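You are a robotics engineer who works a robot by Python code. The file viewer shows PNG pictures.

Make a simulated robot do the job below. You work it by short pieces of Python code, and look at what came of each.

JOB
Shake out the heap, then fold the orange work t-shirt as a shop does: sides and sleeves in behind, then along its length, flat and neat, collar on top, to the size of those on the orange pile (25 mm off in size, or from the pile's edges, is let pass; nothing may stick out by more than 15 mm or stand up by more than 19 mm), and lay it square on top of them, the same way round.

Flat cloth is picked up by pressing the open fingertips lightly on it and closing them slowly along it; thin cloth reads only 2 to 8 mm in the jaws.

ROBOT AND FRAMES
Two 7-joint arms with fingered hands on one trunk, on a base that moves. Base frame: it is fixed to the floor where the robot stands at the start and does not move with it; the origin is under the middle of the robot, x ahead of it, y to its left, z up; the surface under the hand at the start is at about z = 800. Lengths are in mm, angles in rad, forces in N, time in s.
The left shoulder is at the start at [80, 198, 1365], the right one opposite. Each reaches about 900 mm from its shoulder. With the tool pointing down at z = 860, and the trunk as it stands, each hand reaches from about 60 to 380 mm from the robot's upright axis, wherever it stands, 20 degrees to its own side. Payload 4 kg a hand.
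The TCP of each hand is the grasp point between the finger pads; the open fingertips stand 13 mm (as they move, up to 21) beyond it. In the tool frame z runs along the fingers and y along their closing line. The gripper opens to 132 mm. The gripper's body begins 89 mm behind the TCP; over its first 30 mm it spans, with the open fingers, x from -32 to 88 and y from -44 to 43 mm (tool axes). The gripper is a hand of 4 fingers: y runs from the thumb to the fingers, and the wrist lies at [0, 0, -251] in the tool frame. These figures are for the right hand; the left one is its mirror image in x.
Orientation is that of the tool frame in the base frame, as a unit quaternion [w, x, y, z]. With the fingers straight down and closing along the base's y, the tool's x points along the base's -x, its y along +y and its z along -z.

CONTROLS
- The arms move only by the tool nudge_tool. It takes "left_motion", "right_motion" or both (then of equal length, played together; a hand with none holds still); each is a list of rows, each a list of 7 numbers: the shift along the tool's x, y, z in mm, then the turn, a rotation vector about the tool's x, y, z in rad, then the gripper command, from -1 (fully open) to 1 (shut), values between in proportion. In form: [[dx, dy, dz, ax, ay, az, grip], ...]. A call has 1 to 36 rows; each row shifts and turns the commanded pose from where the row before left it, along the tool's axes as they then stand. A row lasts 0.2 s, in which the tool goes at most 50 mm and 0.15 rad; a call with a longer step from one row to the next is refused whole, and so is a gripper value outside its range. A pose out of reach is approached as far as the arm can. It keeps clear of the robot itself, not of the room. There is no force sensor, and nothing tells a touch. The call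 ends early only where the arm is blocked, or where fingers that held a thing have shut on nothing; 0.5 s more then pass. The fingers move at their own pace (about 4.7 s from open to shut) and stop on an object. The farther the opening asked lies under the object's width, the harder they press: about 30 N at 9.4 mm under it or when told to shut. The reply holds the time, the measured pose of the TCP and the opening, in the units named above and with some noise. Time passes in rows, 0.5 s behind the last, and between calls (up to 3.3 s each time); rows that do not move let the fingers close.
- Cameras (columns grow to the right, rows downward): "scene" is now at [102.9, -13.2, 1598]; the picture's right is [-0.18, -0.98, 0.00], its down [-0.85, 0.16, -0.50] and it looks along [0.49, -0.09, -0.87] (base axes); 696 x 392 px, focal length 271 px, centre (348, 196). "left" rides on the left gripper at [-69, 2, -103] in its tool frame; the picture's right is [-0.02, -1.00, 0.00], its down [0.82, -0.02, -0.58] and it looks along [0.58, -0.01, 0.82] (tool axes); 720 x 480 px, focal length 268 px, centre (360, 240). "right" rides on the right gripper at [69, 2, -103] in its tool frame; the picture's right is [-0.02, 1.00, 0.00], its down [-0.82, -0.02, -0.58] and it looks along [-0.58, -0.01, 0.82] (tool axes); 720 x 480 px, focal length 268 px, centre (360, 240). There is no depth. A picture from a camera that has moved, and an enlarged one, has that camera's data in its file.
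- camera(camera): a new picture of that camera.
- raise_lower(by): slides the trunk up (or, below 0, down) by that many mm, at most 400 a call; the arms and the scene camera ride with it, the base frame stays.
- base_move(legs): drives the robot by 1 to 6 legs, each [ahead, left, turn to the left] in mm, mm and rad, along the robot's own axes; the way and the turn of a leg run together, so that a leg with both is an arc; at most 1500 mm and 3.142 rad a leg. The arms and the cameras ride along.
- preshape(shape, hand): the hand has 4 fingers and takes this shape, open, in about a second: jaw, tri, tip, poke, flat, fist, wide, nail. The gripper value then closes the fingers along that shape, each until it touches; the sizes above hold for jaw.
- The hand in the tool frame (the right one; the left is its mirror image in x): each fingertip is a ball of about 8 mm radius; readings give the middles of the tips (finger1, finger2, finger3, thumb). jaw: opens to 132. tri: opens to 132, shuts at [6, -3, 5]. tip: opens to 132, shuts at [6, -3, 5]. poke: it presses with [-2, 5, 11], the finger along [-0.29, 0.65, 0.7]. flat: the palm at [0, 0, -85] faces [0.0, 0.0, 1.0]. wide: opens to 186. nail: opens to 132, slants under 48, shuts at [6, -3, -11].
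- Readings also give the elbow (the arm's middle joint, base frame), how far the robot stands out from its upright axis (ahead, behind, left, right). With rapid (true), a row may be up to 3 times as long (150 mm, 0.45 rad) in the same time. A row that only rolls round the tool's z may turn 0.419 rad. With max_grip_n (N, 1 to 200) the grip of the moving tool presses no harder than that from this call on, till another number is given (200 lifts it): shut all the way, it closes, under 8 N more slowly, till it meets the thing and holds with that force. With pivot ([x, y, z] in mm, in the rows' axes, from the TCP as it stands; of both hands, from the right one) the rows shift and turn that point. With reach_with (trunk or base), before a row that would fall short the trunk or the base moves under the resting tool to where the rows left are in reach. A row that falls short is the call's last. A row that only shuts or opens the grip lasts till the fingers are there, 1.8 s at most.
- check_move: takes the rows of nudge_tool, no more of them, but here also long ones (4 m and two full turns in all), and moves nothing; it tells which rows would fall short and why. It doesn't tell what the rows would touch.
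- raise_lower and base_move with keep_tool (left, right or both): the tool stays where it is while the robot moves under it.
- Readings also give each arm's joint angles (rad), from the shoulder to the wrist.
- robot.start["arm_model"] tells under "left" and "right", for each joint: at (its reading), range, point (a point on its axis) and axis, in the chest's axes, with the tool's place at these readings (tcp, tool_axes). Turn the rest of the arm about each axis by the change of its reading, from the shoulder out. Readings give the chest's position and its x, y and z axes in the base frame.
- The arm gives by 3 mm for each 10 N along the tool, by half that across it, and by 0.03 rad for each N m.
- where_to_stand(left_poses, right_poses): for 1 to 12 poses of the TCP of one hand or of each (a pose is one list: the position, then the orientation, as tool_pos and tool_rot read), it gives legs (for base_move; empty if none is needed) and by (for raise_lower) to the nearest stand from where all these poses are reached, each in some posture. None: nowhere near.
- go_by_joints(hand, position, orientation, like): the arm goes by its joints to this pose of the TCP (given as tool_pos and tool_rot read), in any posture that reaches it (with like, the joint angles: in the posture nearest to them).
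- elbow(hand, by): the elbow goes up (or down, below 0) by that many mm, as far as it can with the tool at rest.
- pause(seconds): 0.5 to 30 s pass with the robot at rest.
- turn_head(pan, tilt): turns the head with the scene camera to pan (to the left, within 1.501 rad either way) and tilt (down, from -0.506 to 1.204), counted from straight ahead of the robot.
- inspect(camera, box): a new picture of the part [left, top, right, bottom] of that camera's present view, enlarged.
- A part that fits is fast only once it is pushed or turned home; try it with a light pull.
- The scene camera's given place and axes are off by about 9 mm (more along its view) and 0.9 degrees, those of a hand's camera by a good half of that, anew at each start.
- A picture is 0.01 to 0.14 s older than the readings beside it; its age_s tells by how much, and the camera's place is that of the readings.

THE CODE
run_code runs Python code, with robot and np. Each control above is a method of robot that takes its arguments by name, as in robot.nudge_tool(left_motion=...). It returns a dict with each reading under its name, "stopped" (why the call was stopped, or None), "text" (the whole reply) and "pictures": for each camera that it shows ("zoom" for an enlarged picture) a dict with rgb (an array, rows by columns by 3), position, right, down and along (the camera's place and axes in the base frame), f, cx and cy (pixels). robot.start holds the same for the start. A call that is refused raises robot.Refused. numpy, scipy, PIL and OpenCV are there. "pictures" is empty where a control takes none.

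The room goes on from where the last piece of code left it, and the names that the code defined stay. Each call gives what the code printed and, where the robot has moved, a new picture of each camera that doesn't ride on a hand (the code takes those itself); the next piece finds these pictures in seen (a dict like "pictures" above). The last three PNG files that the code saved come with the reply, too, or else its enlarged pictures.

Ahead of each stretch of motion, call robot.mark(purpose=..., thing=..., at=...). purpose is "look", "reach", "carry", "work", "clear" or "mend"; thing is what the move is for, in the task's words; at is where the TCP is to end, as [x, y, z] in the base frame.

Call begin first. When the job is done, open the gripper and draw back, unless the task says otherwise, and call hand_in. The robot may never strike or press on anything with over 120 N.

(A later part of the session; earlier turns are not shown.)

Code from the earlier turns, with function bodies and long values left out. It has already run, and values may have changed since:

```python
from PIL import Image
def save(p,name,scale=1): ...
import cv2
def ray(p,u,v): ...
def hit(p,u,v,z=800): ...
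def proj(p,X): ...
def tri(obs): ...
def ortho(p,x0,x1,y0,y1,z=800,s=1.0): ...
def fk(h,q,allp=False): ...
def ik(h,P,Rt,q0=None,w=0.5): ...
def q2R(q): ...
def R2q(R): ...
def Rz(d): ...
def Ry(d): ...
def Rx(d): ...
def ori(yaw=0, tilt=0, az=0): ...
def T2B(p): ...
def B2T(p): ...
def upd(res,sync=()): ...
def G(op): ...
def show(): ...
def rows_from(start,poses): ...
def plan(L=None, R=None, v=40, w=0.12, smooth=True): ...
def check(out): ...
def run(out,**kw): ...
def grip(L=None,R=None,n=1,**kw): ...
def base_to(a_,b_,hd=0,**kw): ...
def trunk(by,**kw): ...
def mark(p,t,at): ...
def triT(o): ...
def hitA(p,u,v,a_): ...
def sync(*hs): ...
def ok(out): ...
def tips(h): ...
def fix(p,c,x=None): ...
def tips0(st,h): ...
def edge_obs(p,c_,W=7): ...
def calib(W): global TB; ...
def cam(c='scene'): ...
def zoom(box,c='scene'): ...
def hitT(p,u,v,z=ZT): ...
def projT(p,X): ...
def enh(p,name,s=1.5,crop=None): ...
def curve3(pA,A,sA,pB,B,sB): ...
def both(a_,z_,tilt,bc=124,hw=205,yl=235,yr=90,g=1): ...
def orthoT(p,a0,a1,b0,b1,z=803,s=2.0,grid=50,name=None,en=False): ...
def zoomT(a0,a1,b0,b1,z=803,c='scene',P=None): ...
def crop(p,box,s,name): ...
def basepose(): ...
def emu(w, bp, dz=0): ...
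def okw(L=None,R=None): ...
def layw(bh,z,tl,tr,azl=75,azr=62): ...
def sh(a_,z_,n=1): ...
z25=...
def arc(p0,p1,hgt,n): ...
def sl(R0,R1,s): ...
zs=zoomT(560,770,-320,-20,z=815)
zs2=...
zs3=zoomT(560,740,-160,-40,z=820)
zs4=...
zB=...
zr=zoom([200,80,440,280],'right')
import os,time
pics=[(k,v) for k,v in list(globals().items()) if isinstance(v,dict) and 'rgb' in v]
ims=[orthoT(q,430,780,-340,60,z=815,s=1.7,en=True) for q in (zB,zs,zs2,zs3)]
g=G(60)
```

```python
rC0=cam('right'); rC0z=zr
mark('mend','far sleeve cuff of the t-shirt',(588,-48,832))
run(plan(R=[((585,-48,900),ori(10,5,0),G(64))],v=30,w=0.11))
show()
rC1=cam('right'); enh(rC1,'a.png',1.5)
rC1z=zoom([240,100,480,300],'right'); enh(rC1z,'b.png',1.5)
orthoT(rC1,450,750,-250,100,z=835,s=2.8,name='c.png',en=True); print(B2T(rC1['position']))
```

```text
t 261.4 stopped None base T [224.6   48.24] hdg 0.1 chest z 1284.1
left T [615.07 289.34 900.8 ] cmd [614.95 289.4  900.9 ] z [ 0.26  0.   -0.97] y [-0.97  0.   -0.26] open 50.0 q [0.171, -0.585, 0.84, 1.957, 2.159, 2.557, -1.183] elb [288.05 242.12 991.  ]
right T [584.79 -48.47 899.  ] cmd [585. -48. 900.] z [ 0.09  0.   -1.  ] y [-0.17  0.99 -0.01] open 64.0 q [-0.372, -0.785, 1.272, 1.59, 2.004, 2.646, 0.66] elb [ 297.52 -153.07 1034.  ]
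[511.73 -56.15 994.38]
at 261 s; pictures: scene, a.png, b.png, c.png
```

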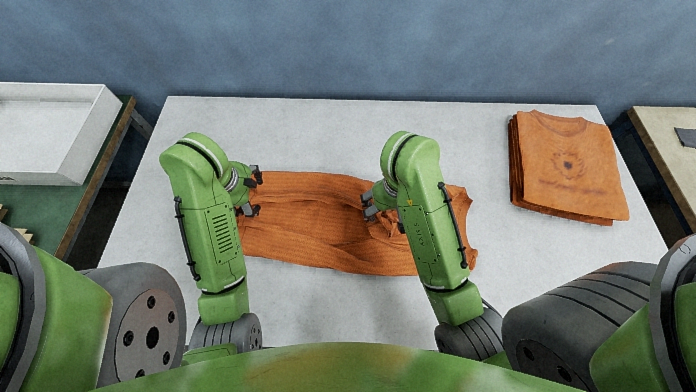

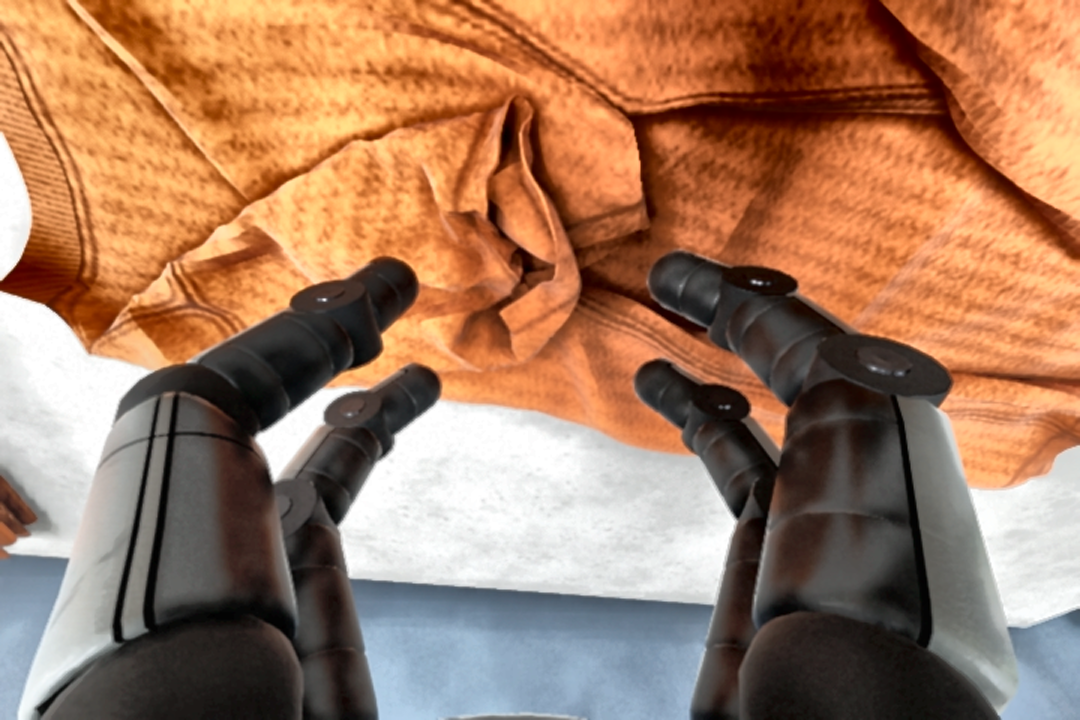

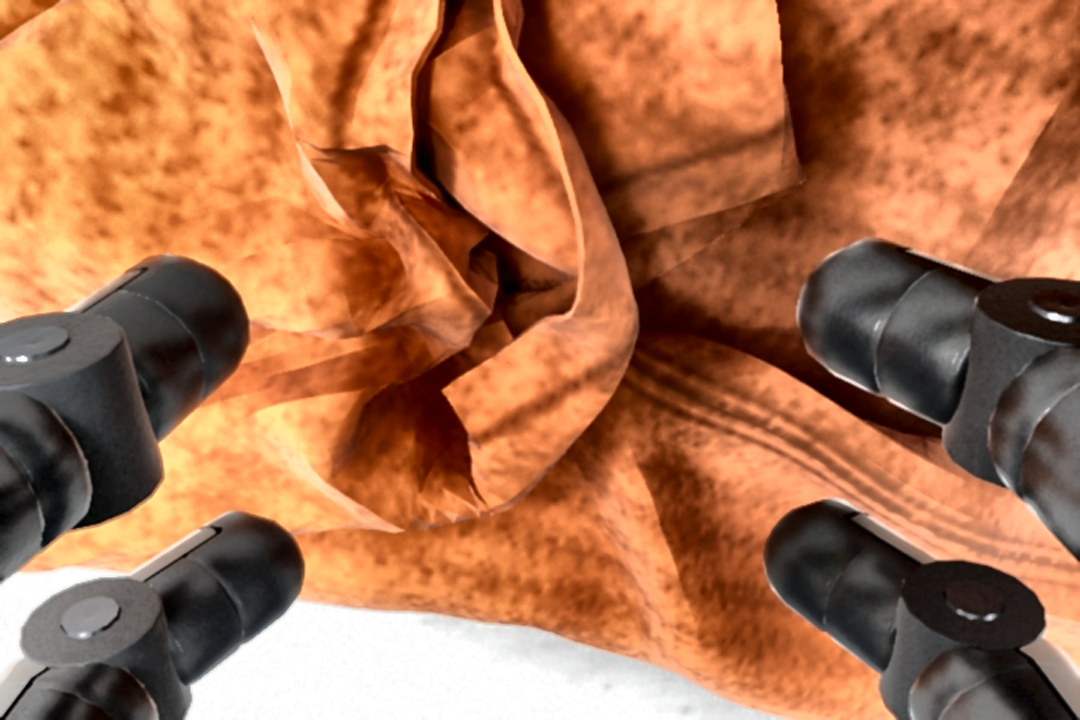

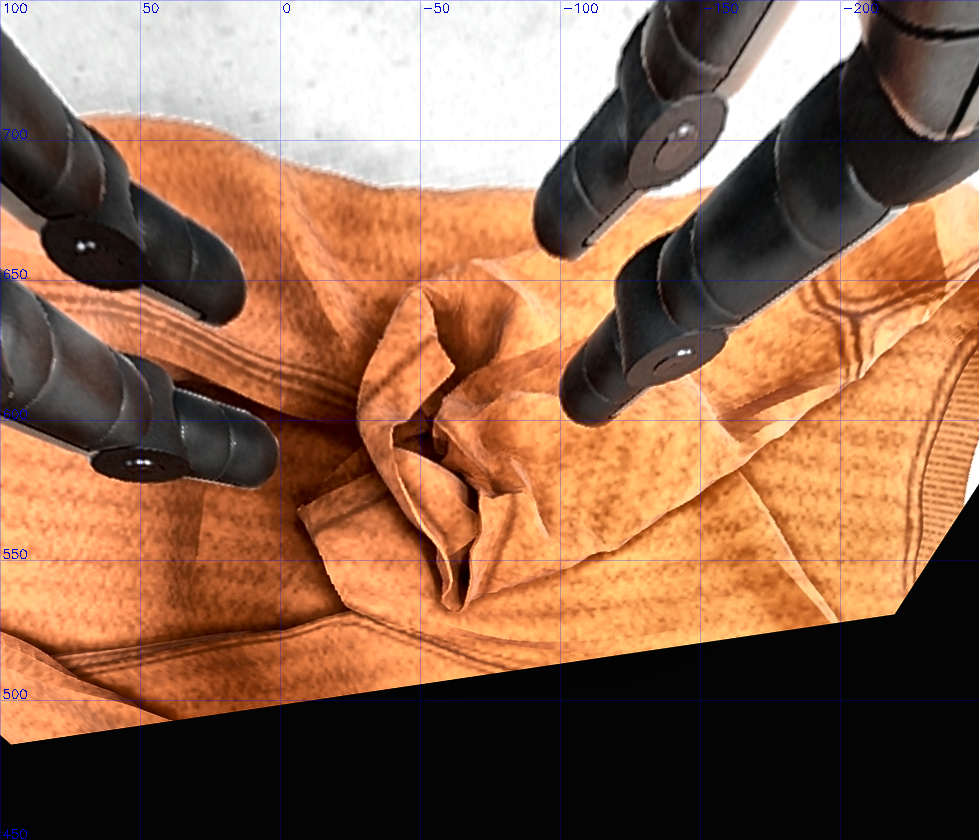

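```python
z1=zoom([280,120,420,255],'right'); print(np.asarray(z1['rgb']).shape)
im=np.asarray(z1['rgb']).astype('uint8'); Image.fromarray(im).resize((im.shape[1]*2,im.shape[0]*2),Image.BICUBIC).save('a.png')
z2=zoom([290,55,400,165],'right'); im=np.asarray(z2['rgb']).astype('uint8'); Image.fromarray(im).resize((im.shape[1]*2,im.shape[0]*2),Image.BICUBIC).save('b.png')
z3_=zoomT(520,720,-130,30,z=830); enh(z3_,'c.png',2)
# correspondences (coordinates in 1.5x pictures)
for nm,u0,u1 in [('T',(585,197),(515,95)),('near U',(705,463),(650,228)),('near armpit',(730,330),(628,115))]:
    print(nm,triT([(rC0z,u0[0]/1.5,u0[1]/1.5),(rC1,u1[0]/1.5,u1[1]/1.5)]))
for nm,u0,u1 in [('wall kink',(508,473),(573,315)),('far end',(392,548),(490,510)),('upper edge',(462,322),(412,155)),('wall mid',(540,320),(535,95))]:
    print(nm,triT([(rC0z,u0[0]/1.5,u0[1]/1.5),(rC1z,u1[0]/1.5,u1[1]/1.5)]))
```

```text
(480, 720, 3)
T (array([534.12, -64.14, 816.57]), array([0.6, 0.6]))
near U (array([579.94,   4.73, 803.68]), array([0.3, 0.3]))
near armpit (array([533.7 , -21.25, 820.47]), array([1., 1.]))
wall kink (array([598.88, -39.03, 834.47]), array([0.3, 0.3]))
far end (array([645.25, -49.61, 838.49]), array([0.2, 0.2]))
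upper edge (array([577.48, -70.66, 823.79]), array([1.1, 1.1]))
wall mid (array([565.61, -53.38, 819.32]), array([1.8, 1.8]))
at 261 s; pictures: a.png, b.png, c.png
```

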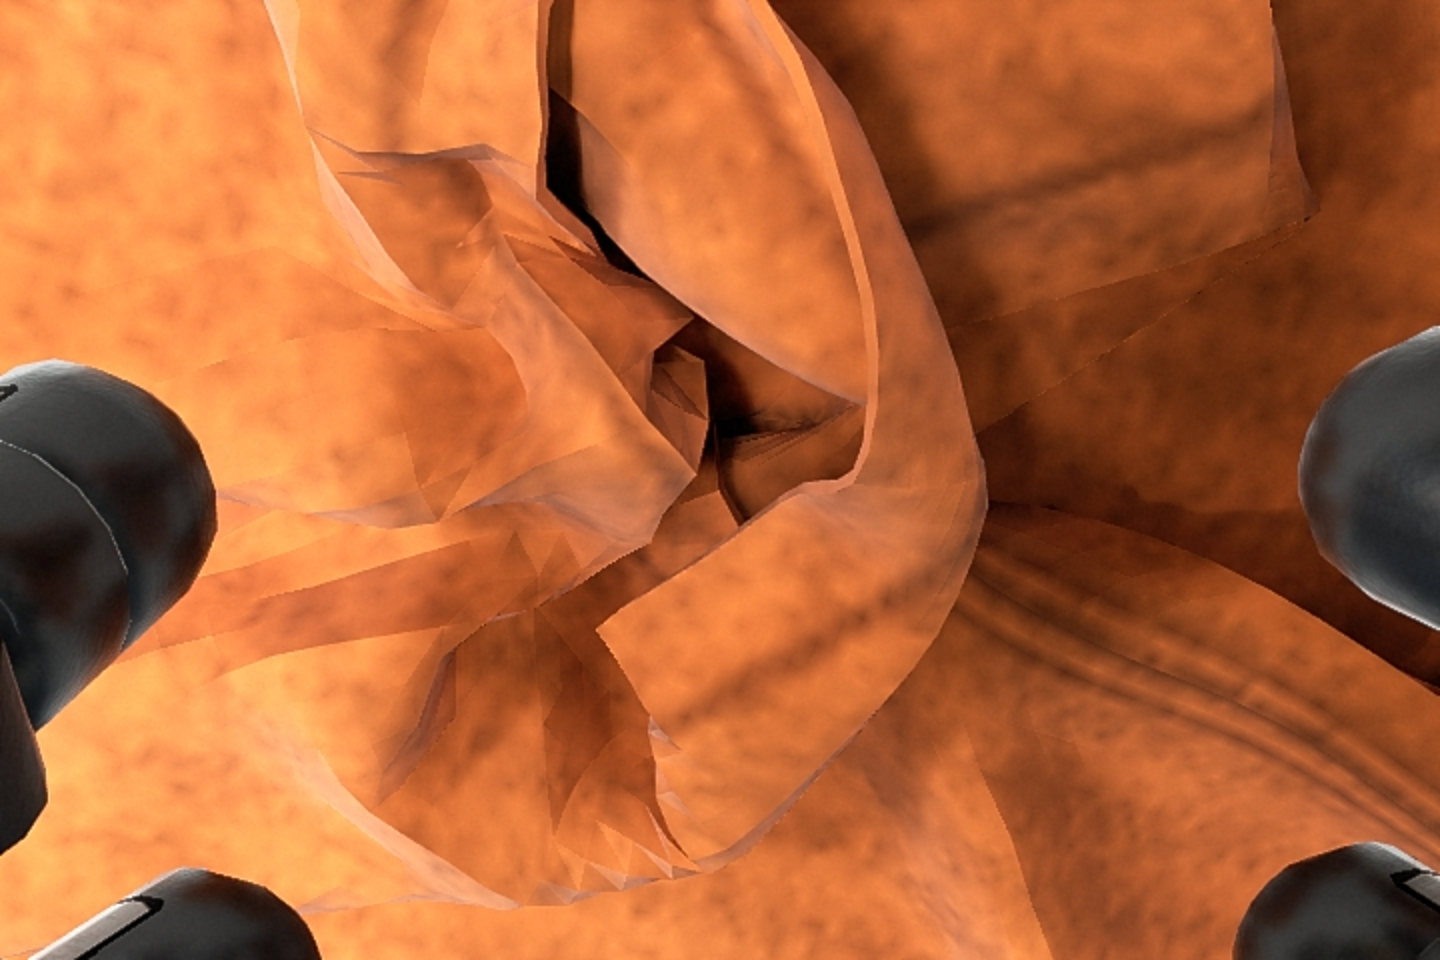

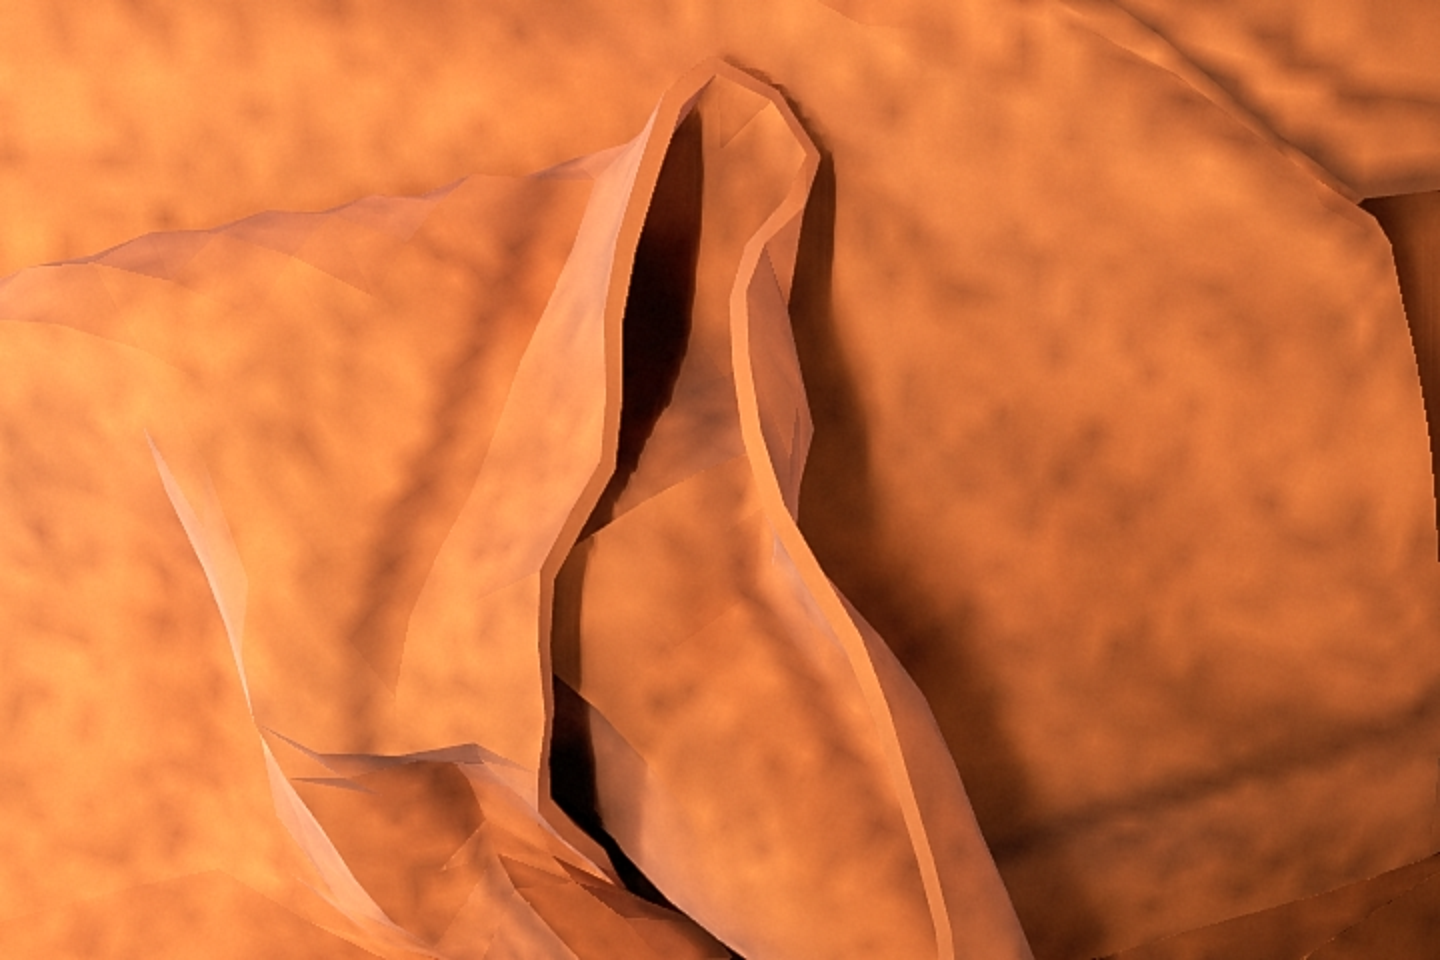

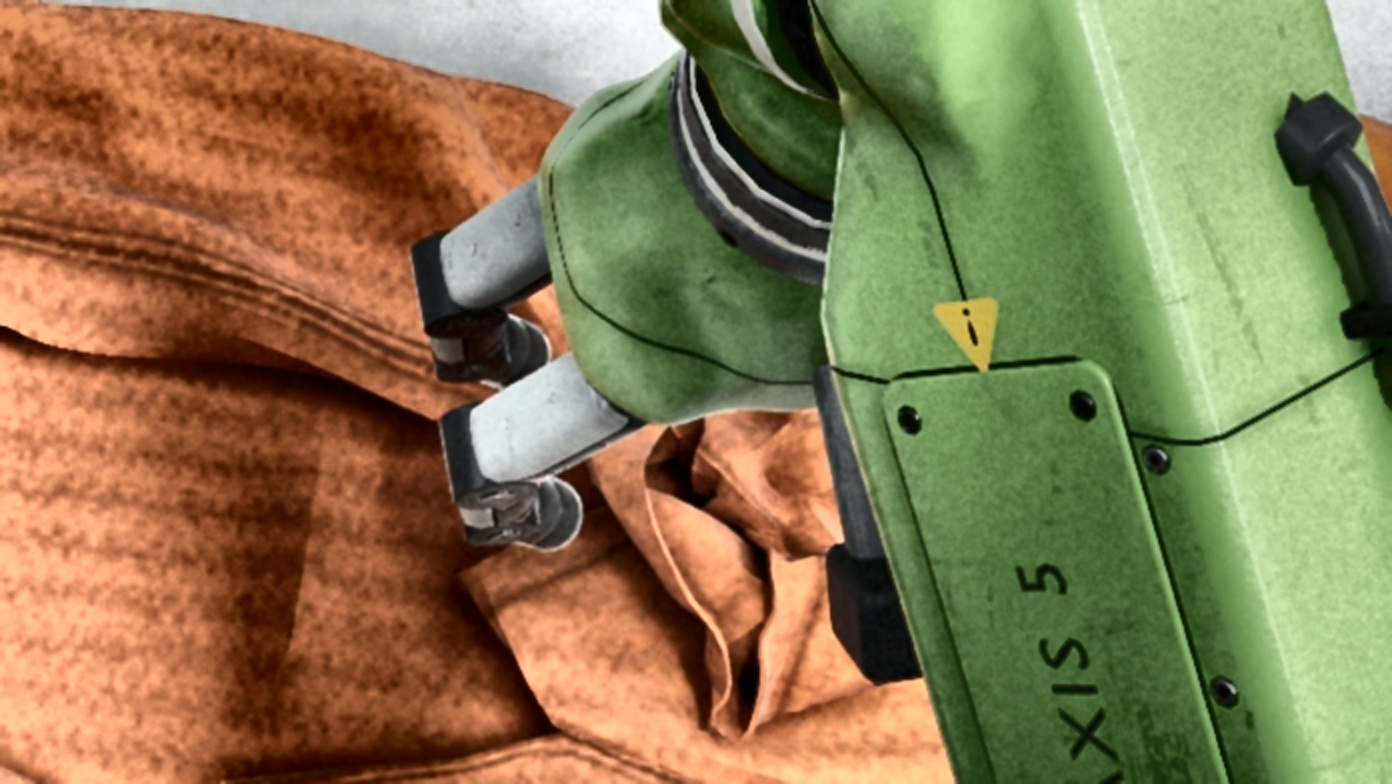

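```python
mark('mend','far sleeve cuff of the t-shirt',(606,-48,838))
run(plan(R=[((604,-48,868),ori(0,0,0),G(52)),((606,-48,838),ori(0,0,0),G(52))],v=20,w=0.11))
rC2=cam('right'); enh(rC2,'a.png',1.5)
grip(R=1,n=2); show()
rC3=cam('right'); enh(rC3,'b.png',1.5)
```

```text
t 265.9 stopped None base T [224.6   48.24] hdg 0.1 chest z 1283.9
left T [615.3  289.31 900.7 ] cmd [614.95 289.4  900.9 ] z [ 0.26  0.   -0.97] y [-0.97  0.   -0.26] open 50.0 q [0.171, -0.585, 0.841, 1.957, 2.157, 2.557, -1.183] elb [288.05 242.12 991.  ]
right T [606.29 -47.81 837.4 ] cmd [606. -48. 838.] z [ 0.  0. -1.] y [0. 1. 0.] open 0.0 q [-0.323, -0.59, 1.089, 1.435, 2.15, 2.508, 0.911] elb [ 323.   -144.12 1014.  ]
at 266 s; pictures: scene, a.png, b.png
```

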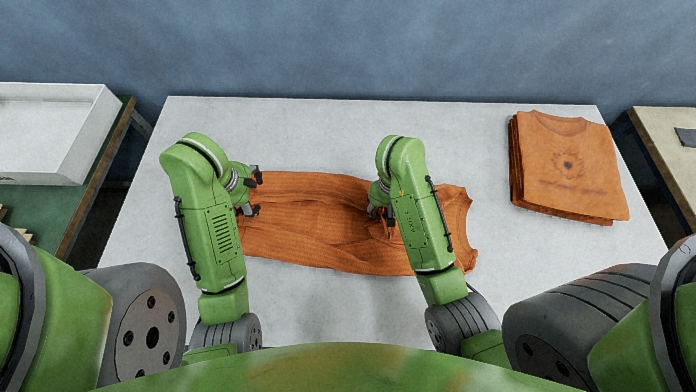

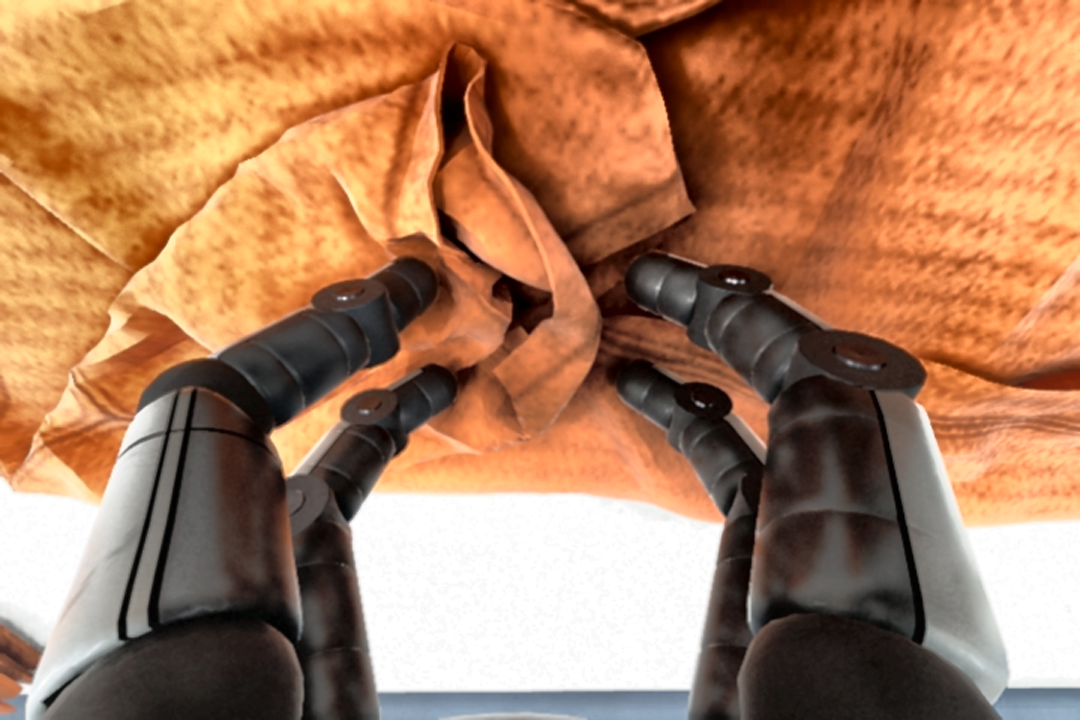

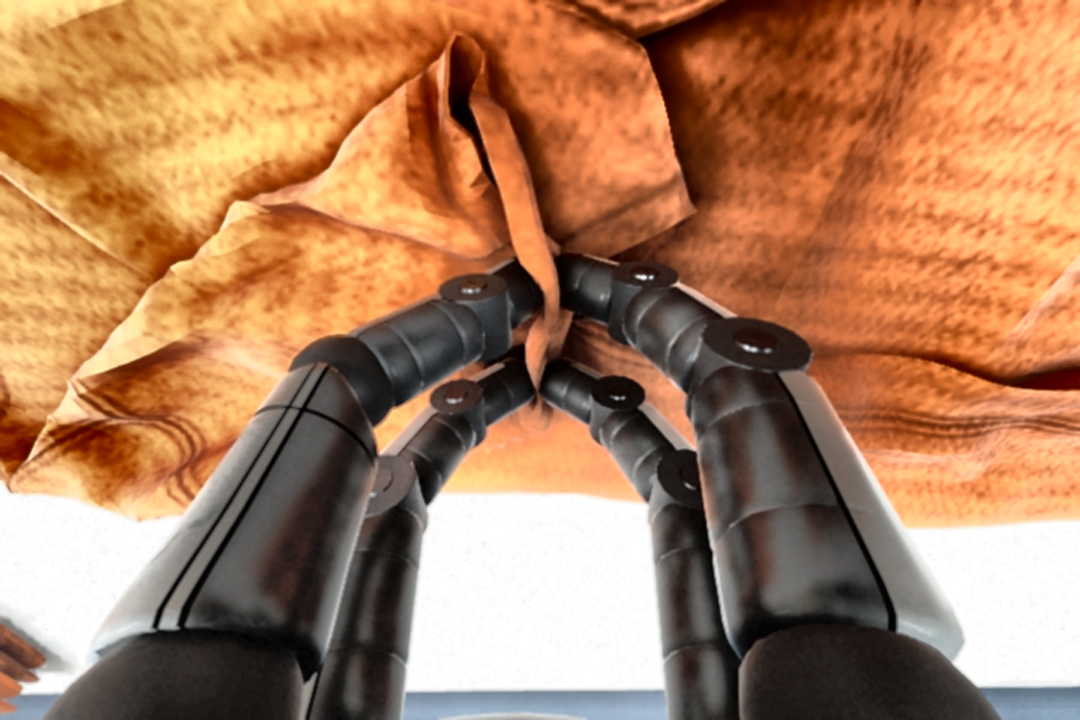

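```python
mark('mend','far sleeve cuff of the t-shirt',(555,-40,830))
run(plan(R=[((596,-46,858),ori(15,5,-33),1),((575,-42,862),ori(45,20,-33),1)],v=12,w=0.11))
show()
rC4=cam('right'); enh(rC4,'a.png',1.5)
zl=zoom([240,300,440,420],'left'); enh(zl,'b.png',1.5)
z_=zoomT(430,760,-320,100,z=815); orthoT(z_,430,760,-320,100,z=815,s=2.5,name='c.png',en=True)
```

```text
t 268.6 stopped None base T [224.6   48.24] hdg 0.1 chest z 1283.9
left T [615.17 289.37 900.7 ] cmd [614.95 289.4  900.9 ] z [ 0.26  0.   -0.97] y [-0.97  0.   -0.26] open 50.0 q [0.171, -0.585, 0.841, 1.957, 2.157, 2.557, -1.183] elb [288.05 242.12 991.  ]
right T [574.89 -41.99 861.3 ] cmd [575. -42. 862.] z [ 0.29 -0.18 -0.94] y [-0.65  0.68 -0.33] open 0.0 q [-0.658, -0.871, 1.147, 1.656, 1.993, 2.26, 0.545] elb [ 267.91 -180.42 1024.  ]
at 269 s; pictures: scene, a.png, b.png, c.png
```

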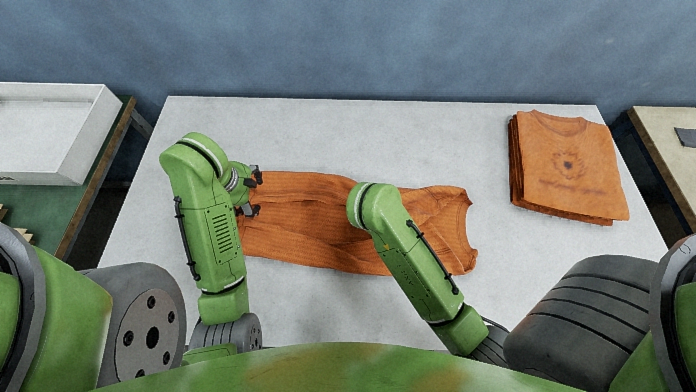

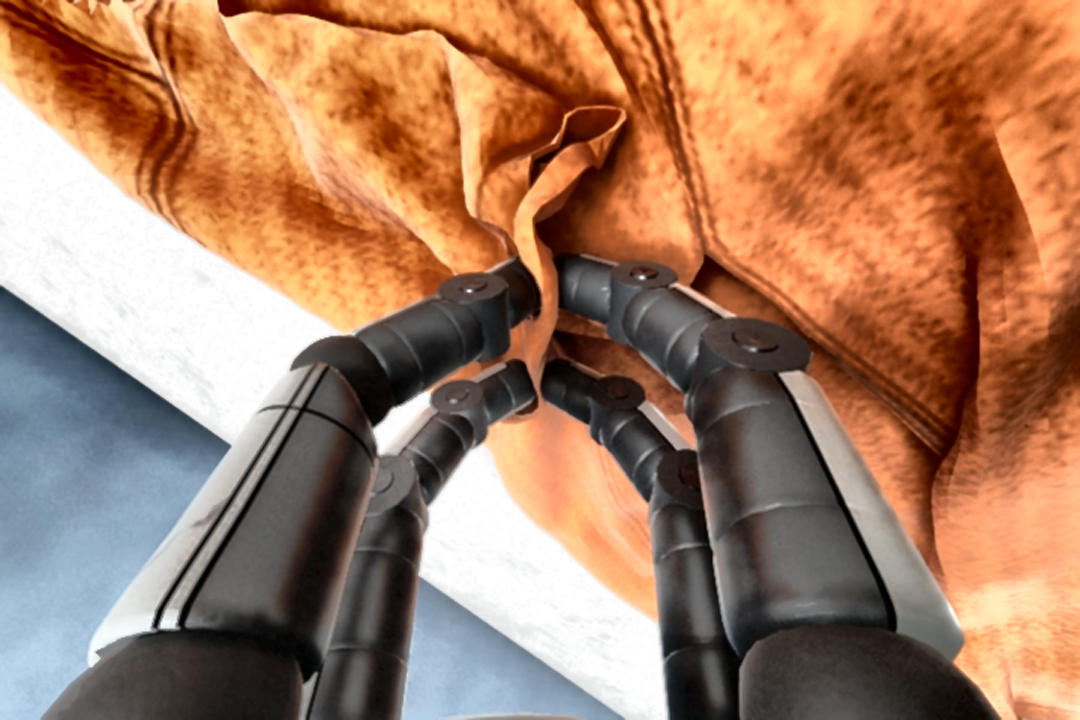

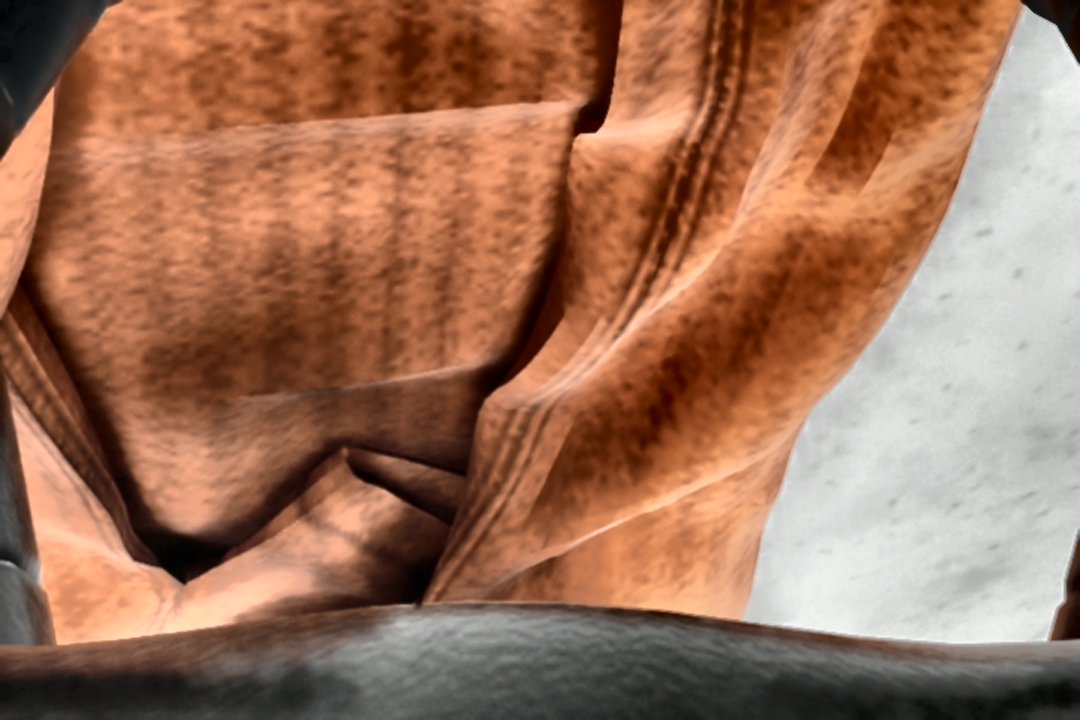

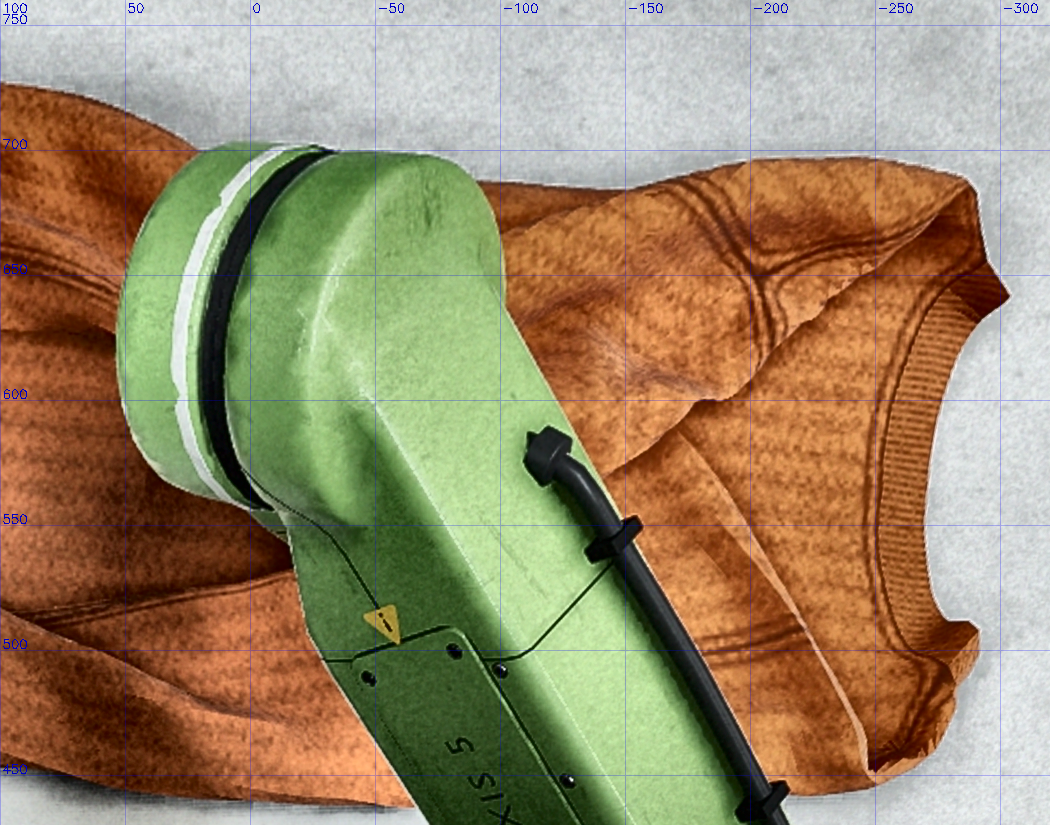

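```python
mark('mend','far sleeve cuff of the t-shirt',(598,-24,828))
o=plan(R=[((596,-30,850),ori(48,28,-40),1),((600,-24,828),ori(48,30,-40),1)],v=12,w=0.11); print(ok(o))
run(o)
rC5=cam('right'); enh(rC5,'a.png',1.5)
grip(R=G(34),n=1)
run(plan(R=[((586,-12,836),ori(48,28,-40),G(40)),((570,-10,865),ori(42,18,-40),G(44)),((552,-45,885),ori(30,8,-40),G(44))],v=15,w=0.11))
show()
rC6=cam('right'); enh(rC6,'b.png',1.5)
orthoT(rC6,450,750,-250,100,z=822,s=2.8,name='c.png',en=True)
```

```text
(True, '')
t 274.6 stopped None base T [224.6   48.24] hdg 0.1 chest z 1283.9
left T [615.04 289.44 900.8 ] cmd [614.95 289.4  900.9 ] z [ 0.26  0.   -0.97] y [-0.97  0.   -0.26] open 50.0 q [0.171, -0.585, 0.841, 1.957, 2.159, 2.557, -1.183] elb [288.05 242.12 991.  ]
right T [551.05 -44.43 884.4 ] cmd [552. -45. 885.] z [ 0.11 -0.09 -0.99] y [-0.49  0.86 -0.13] open 43.8 q [-0.522, -0.913, 1.281, 1.639, 1.974, 2.557, 0.494] elb [ 271.54 -169.61 1038.  ]
at 275 s; pictures: scene, a.png, b.png, c.png
```

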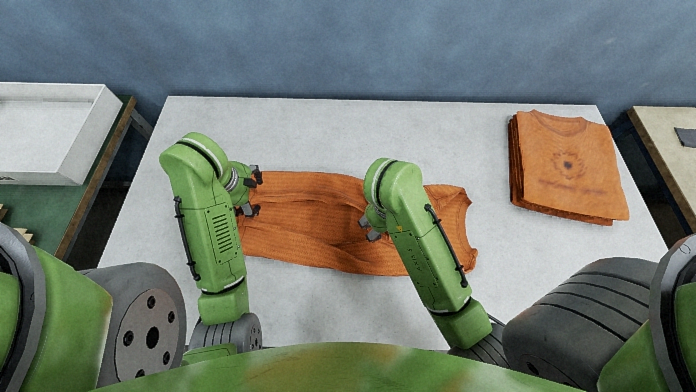

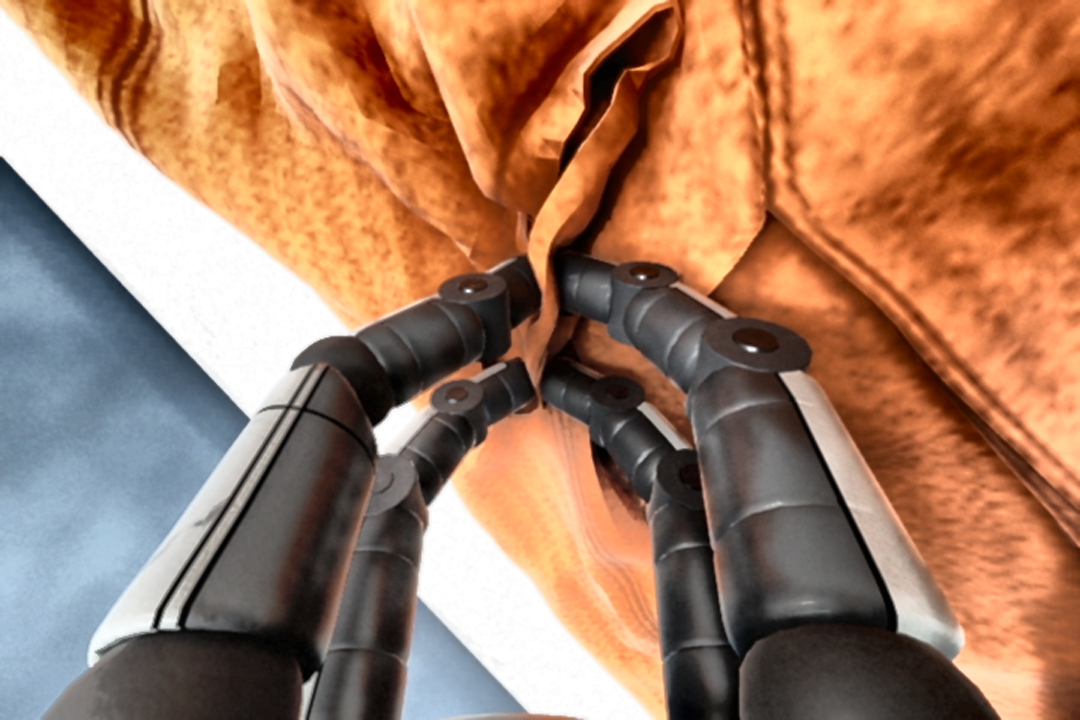

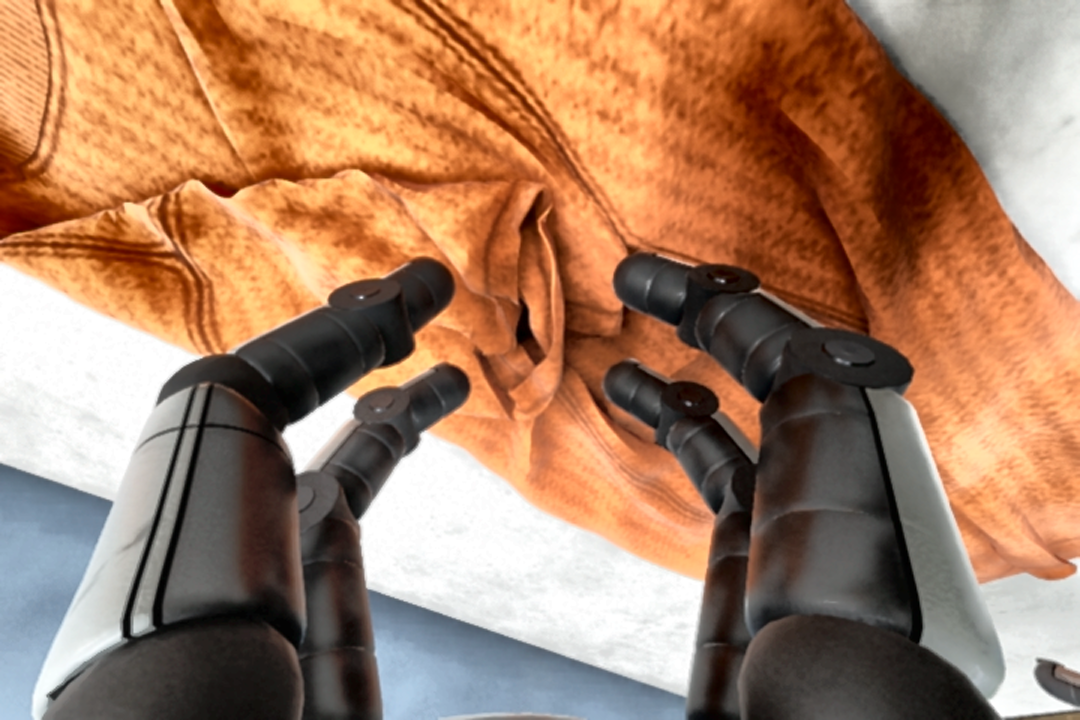

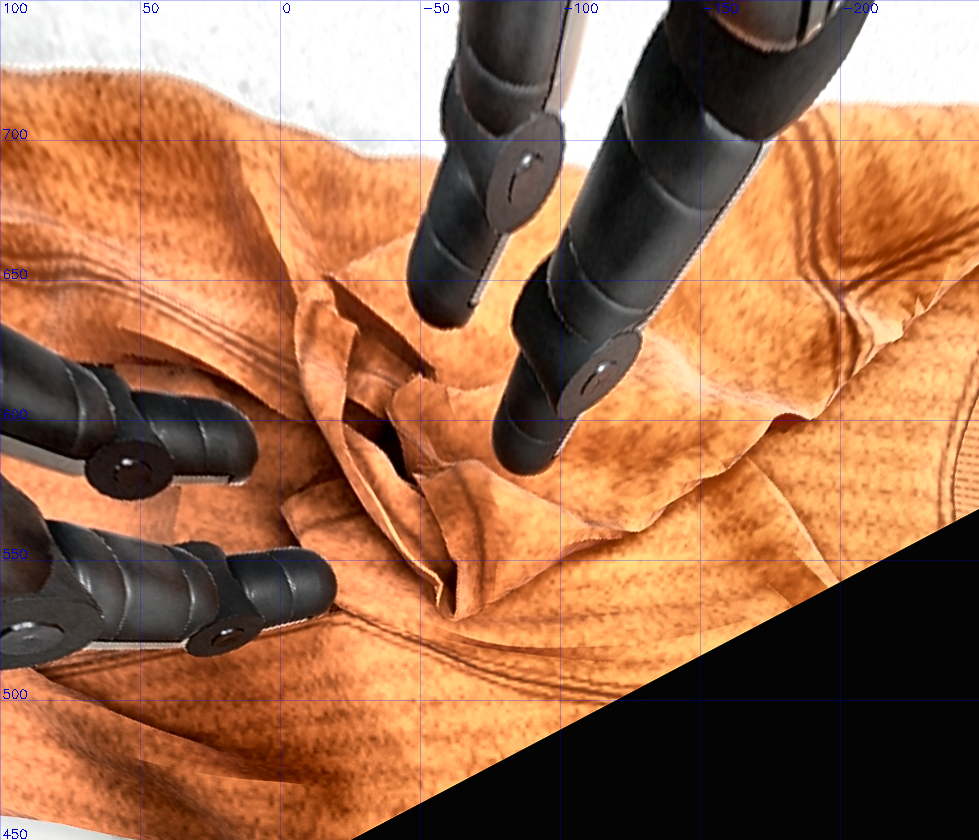

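```python
def big(z,name,s=2,gam=0.8):
    im=np.asarray(z['rgb']).astype('float32')/255
    g=cv2.cvtColor(im,cv2.COLOR_RGB2GRAY); lo,hi=np.percentile(g,[0.5,99.5]); im=np.clip((im-lo*0.5)/(hi*1.35-lo*0.5),0,1)**gam
    Image.fromarray((im*255).astype('uint8')).resize((int(im.shape[1]*s),int(im.shape[0]*s)),Image.BICUBIC).save(name)
z1=zoom([280,195,410,285],'right'); big(z1,'a.png')
z2=zoom([275,110,410,230],'right'); big(z2,'b.png')
zl=zoom([300,355,420,420],'left'); big(zl,'c.png')
```

```text
at 275 s; pictures: a.png, b.png, c.png
```

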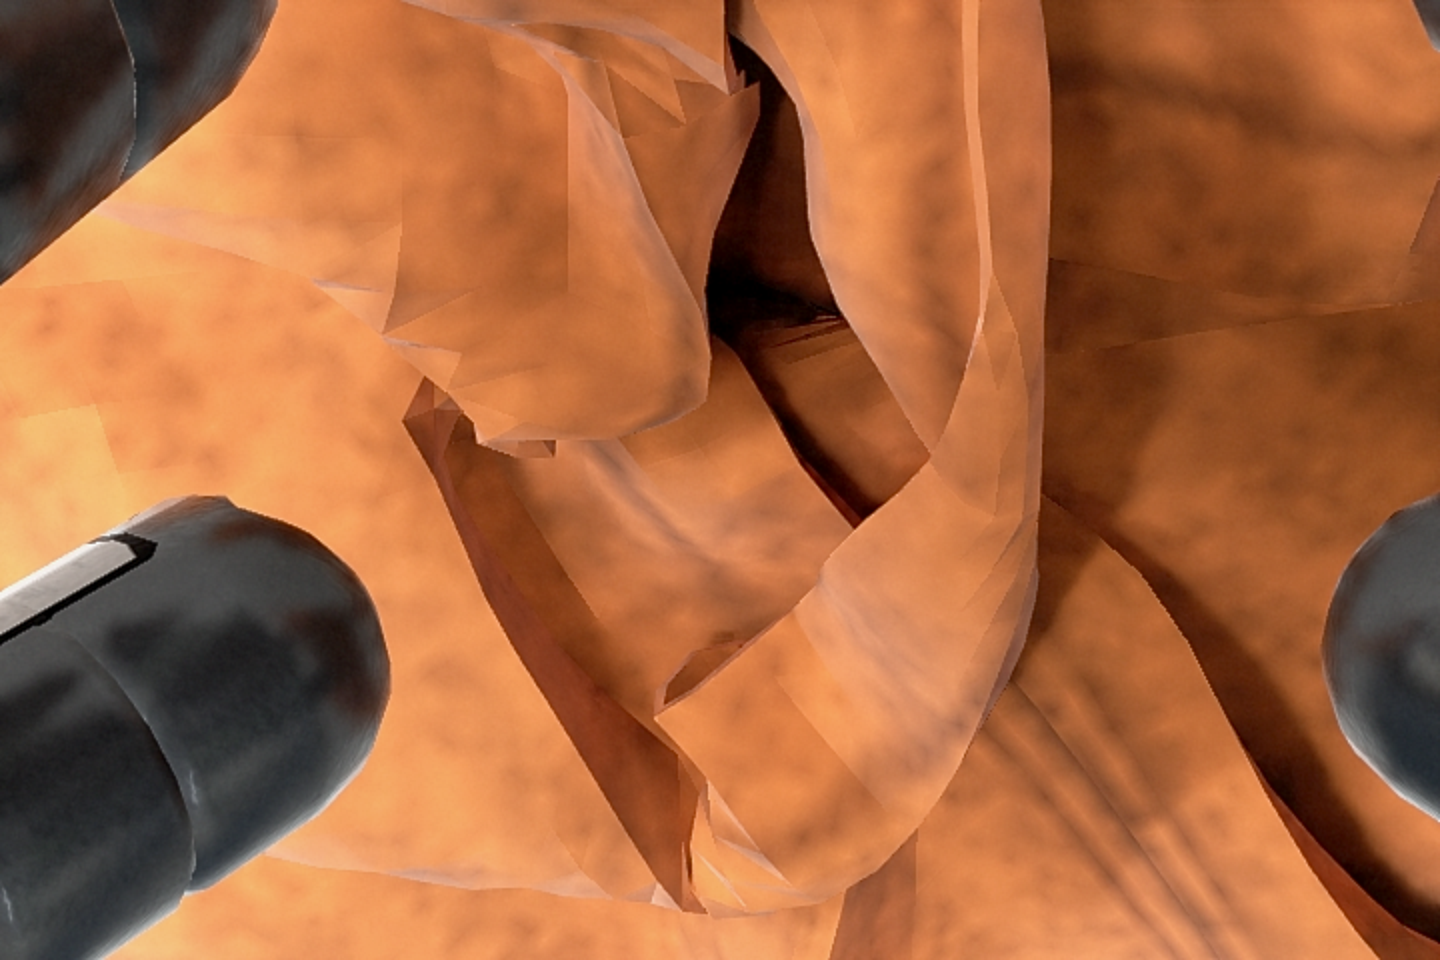

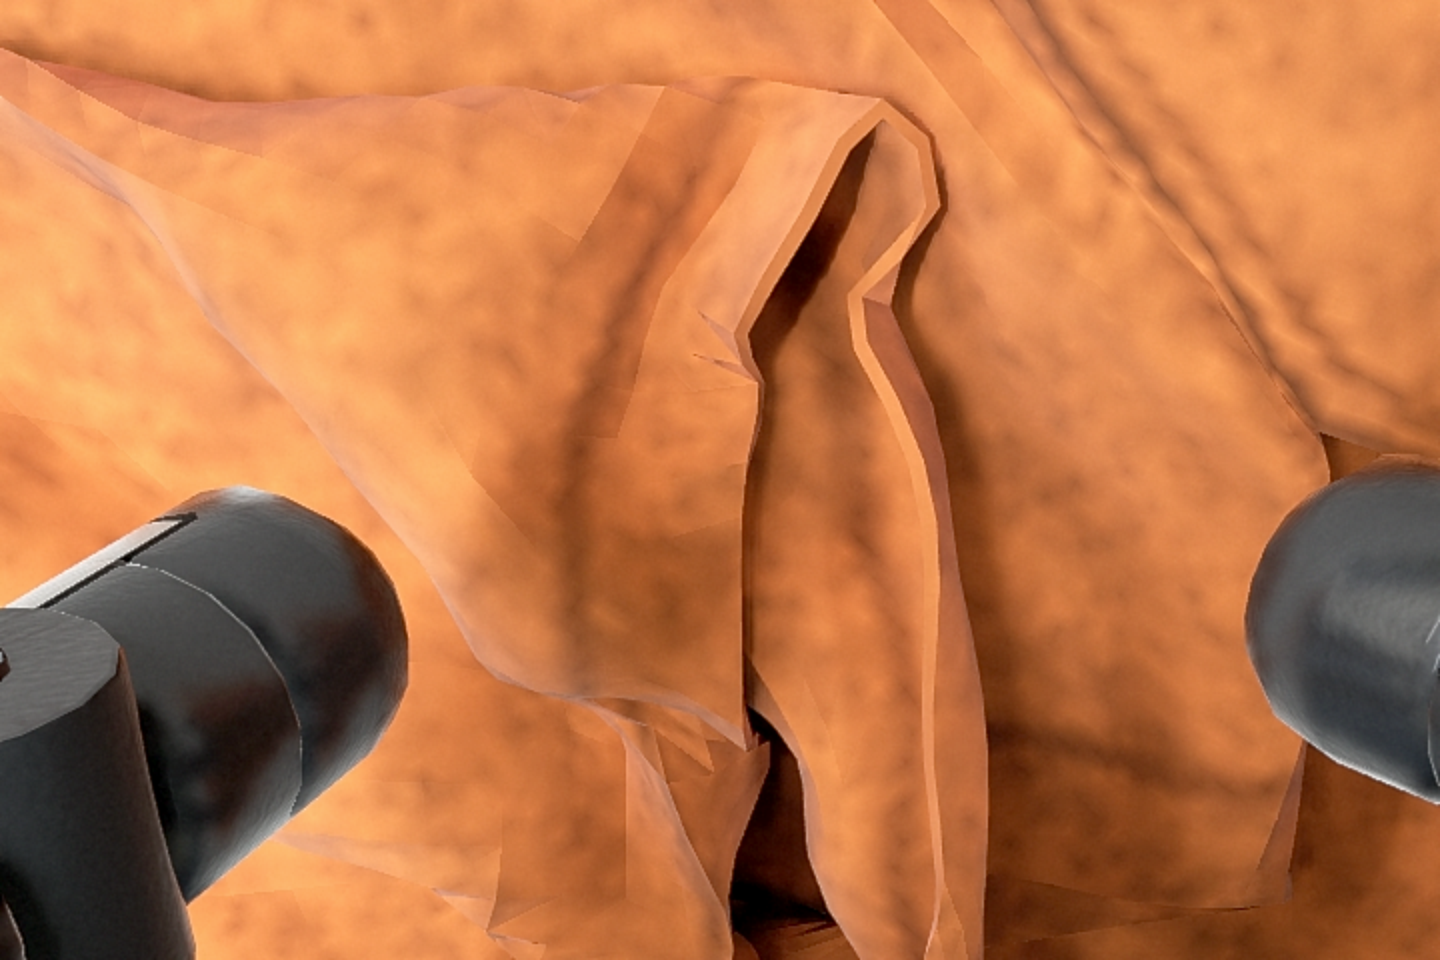

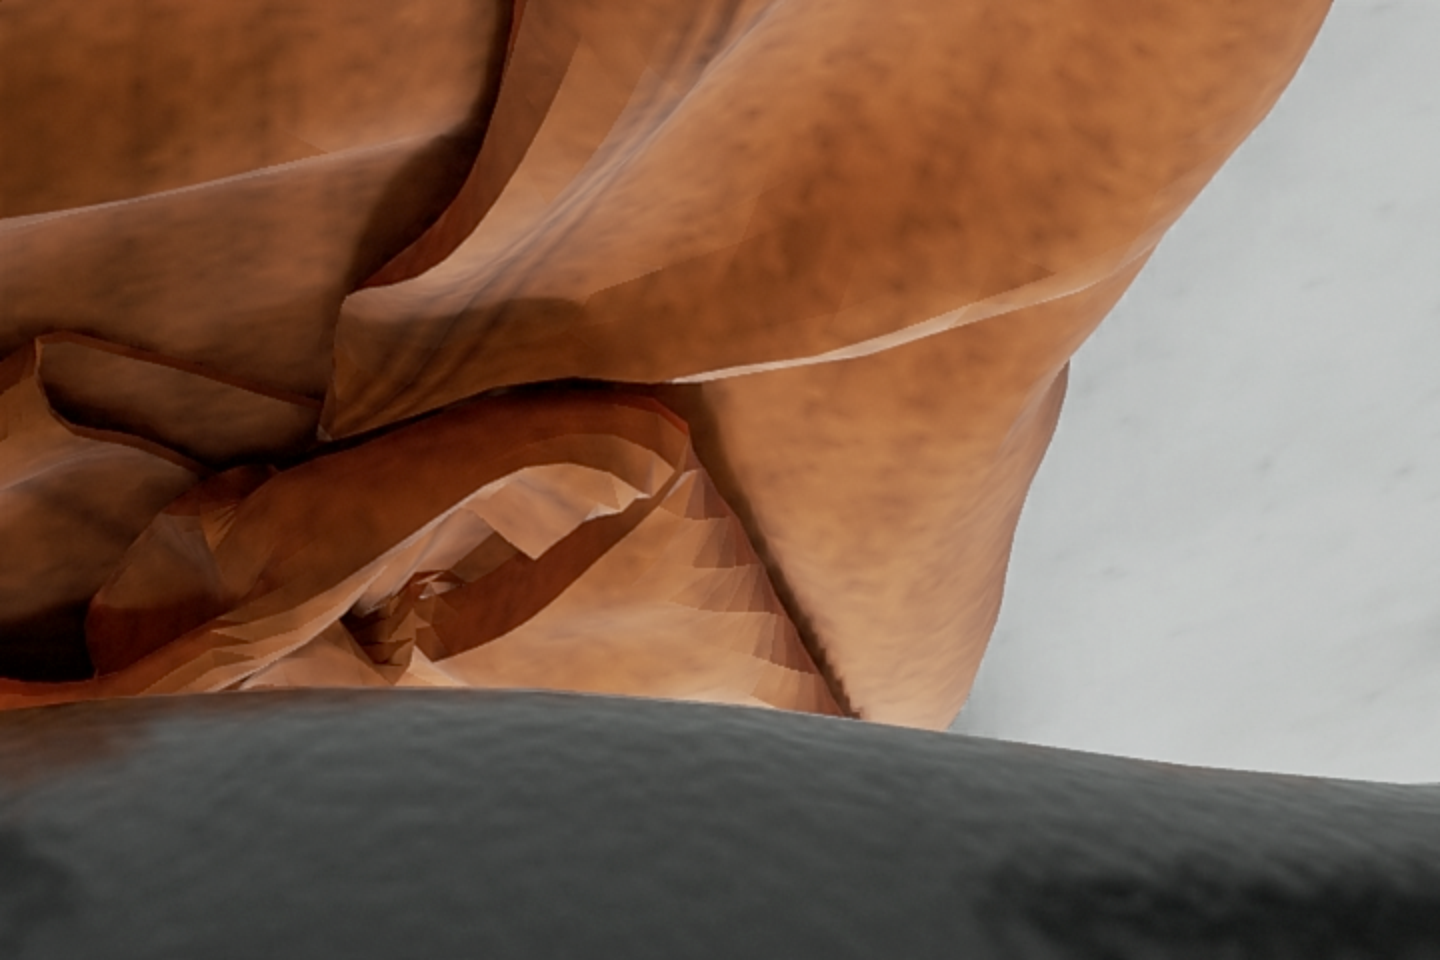

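```python
mark('mend','far sleeve cuff of the t-shirt',(553,-57,826))
run(plan(R=[((553,-56,850),ori(27,0,0),G(38))],v=18,w=0.11))
rC7=cam('right'); enh(rC7,'a.png',1.5)
z7_=zoom([260,90,460,290],'right'); enh(z7_,'b.png',1.5)
im=orthoT(rC7,480,680,-150,50,z=820,s=4.5,grid=25,en=True)
Image.fromarray(im).save('c.png')
print(tips('right'))
```

```text
[array([ 481.99, -210.97,  844.07]), array([ 517.76, -206.86,  843.55]), array([ 524.5 , -259.93,  842.33]), array([ 488.47, -264.37,  842.54])]
at 276 s; pictures: scene, a.png, b.png, c.png
```

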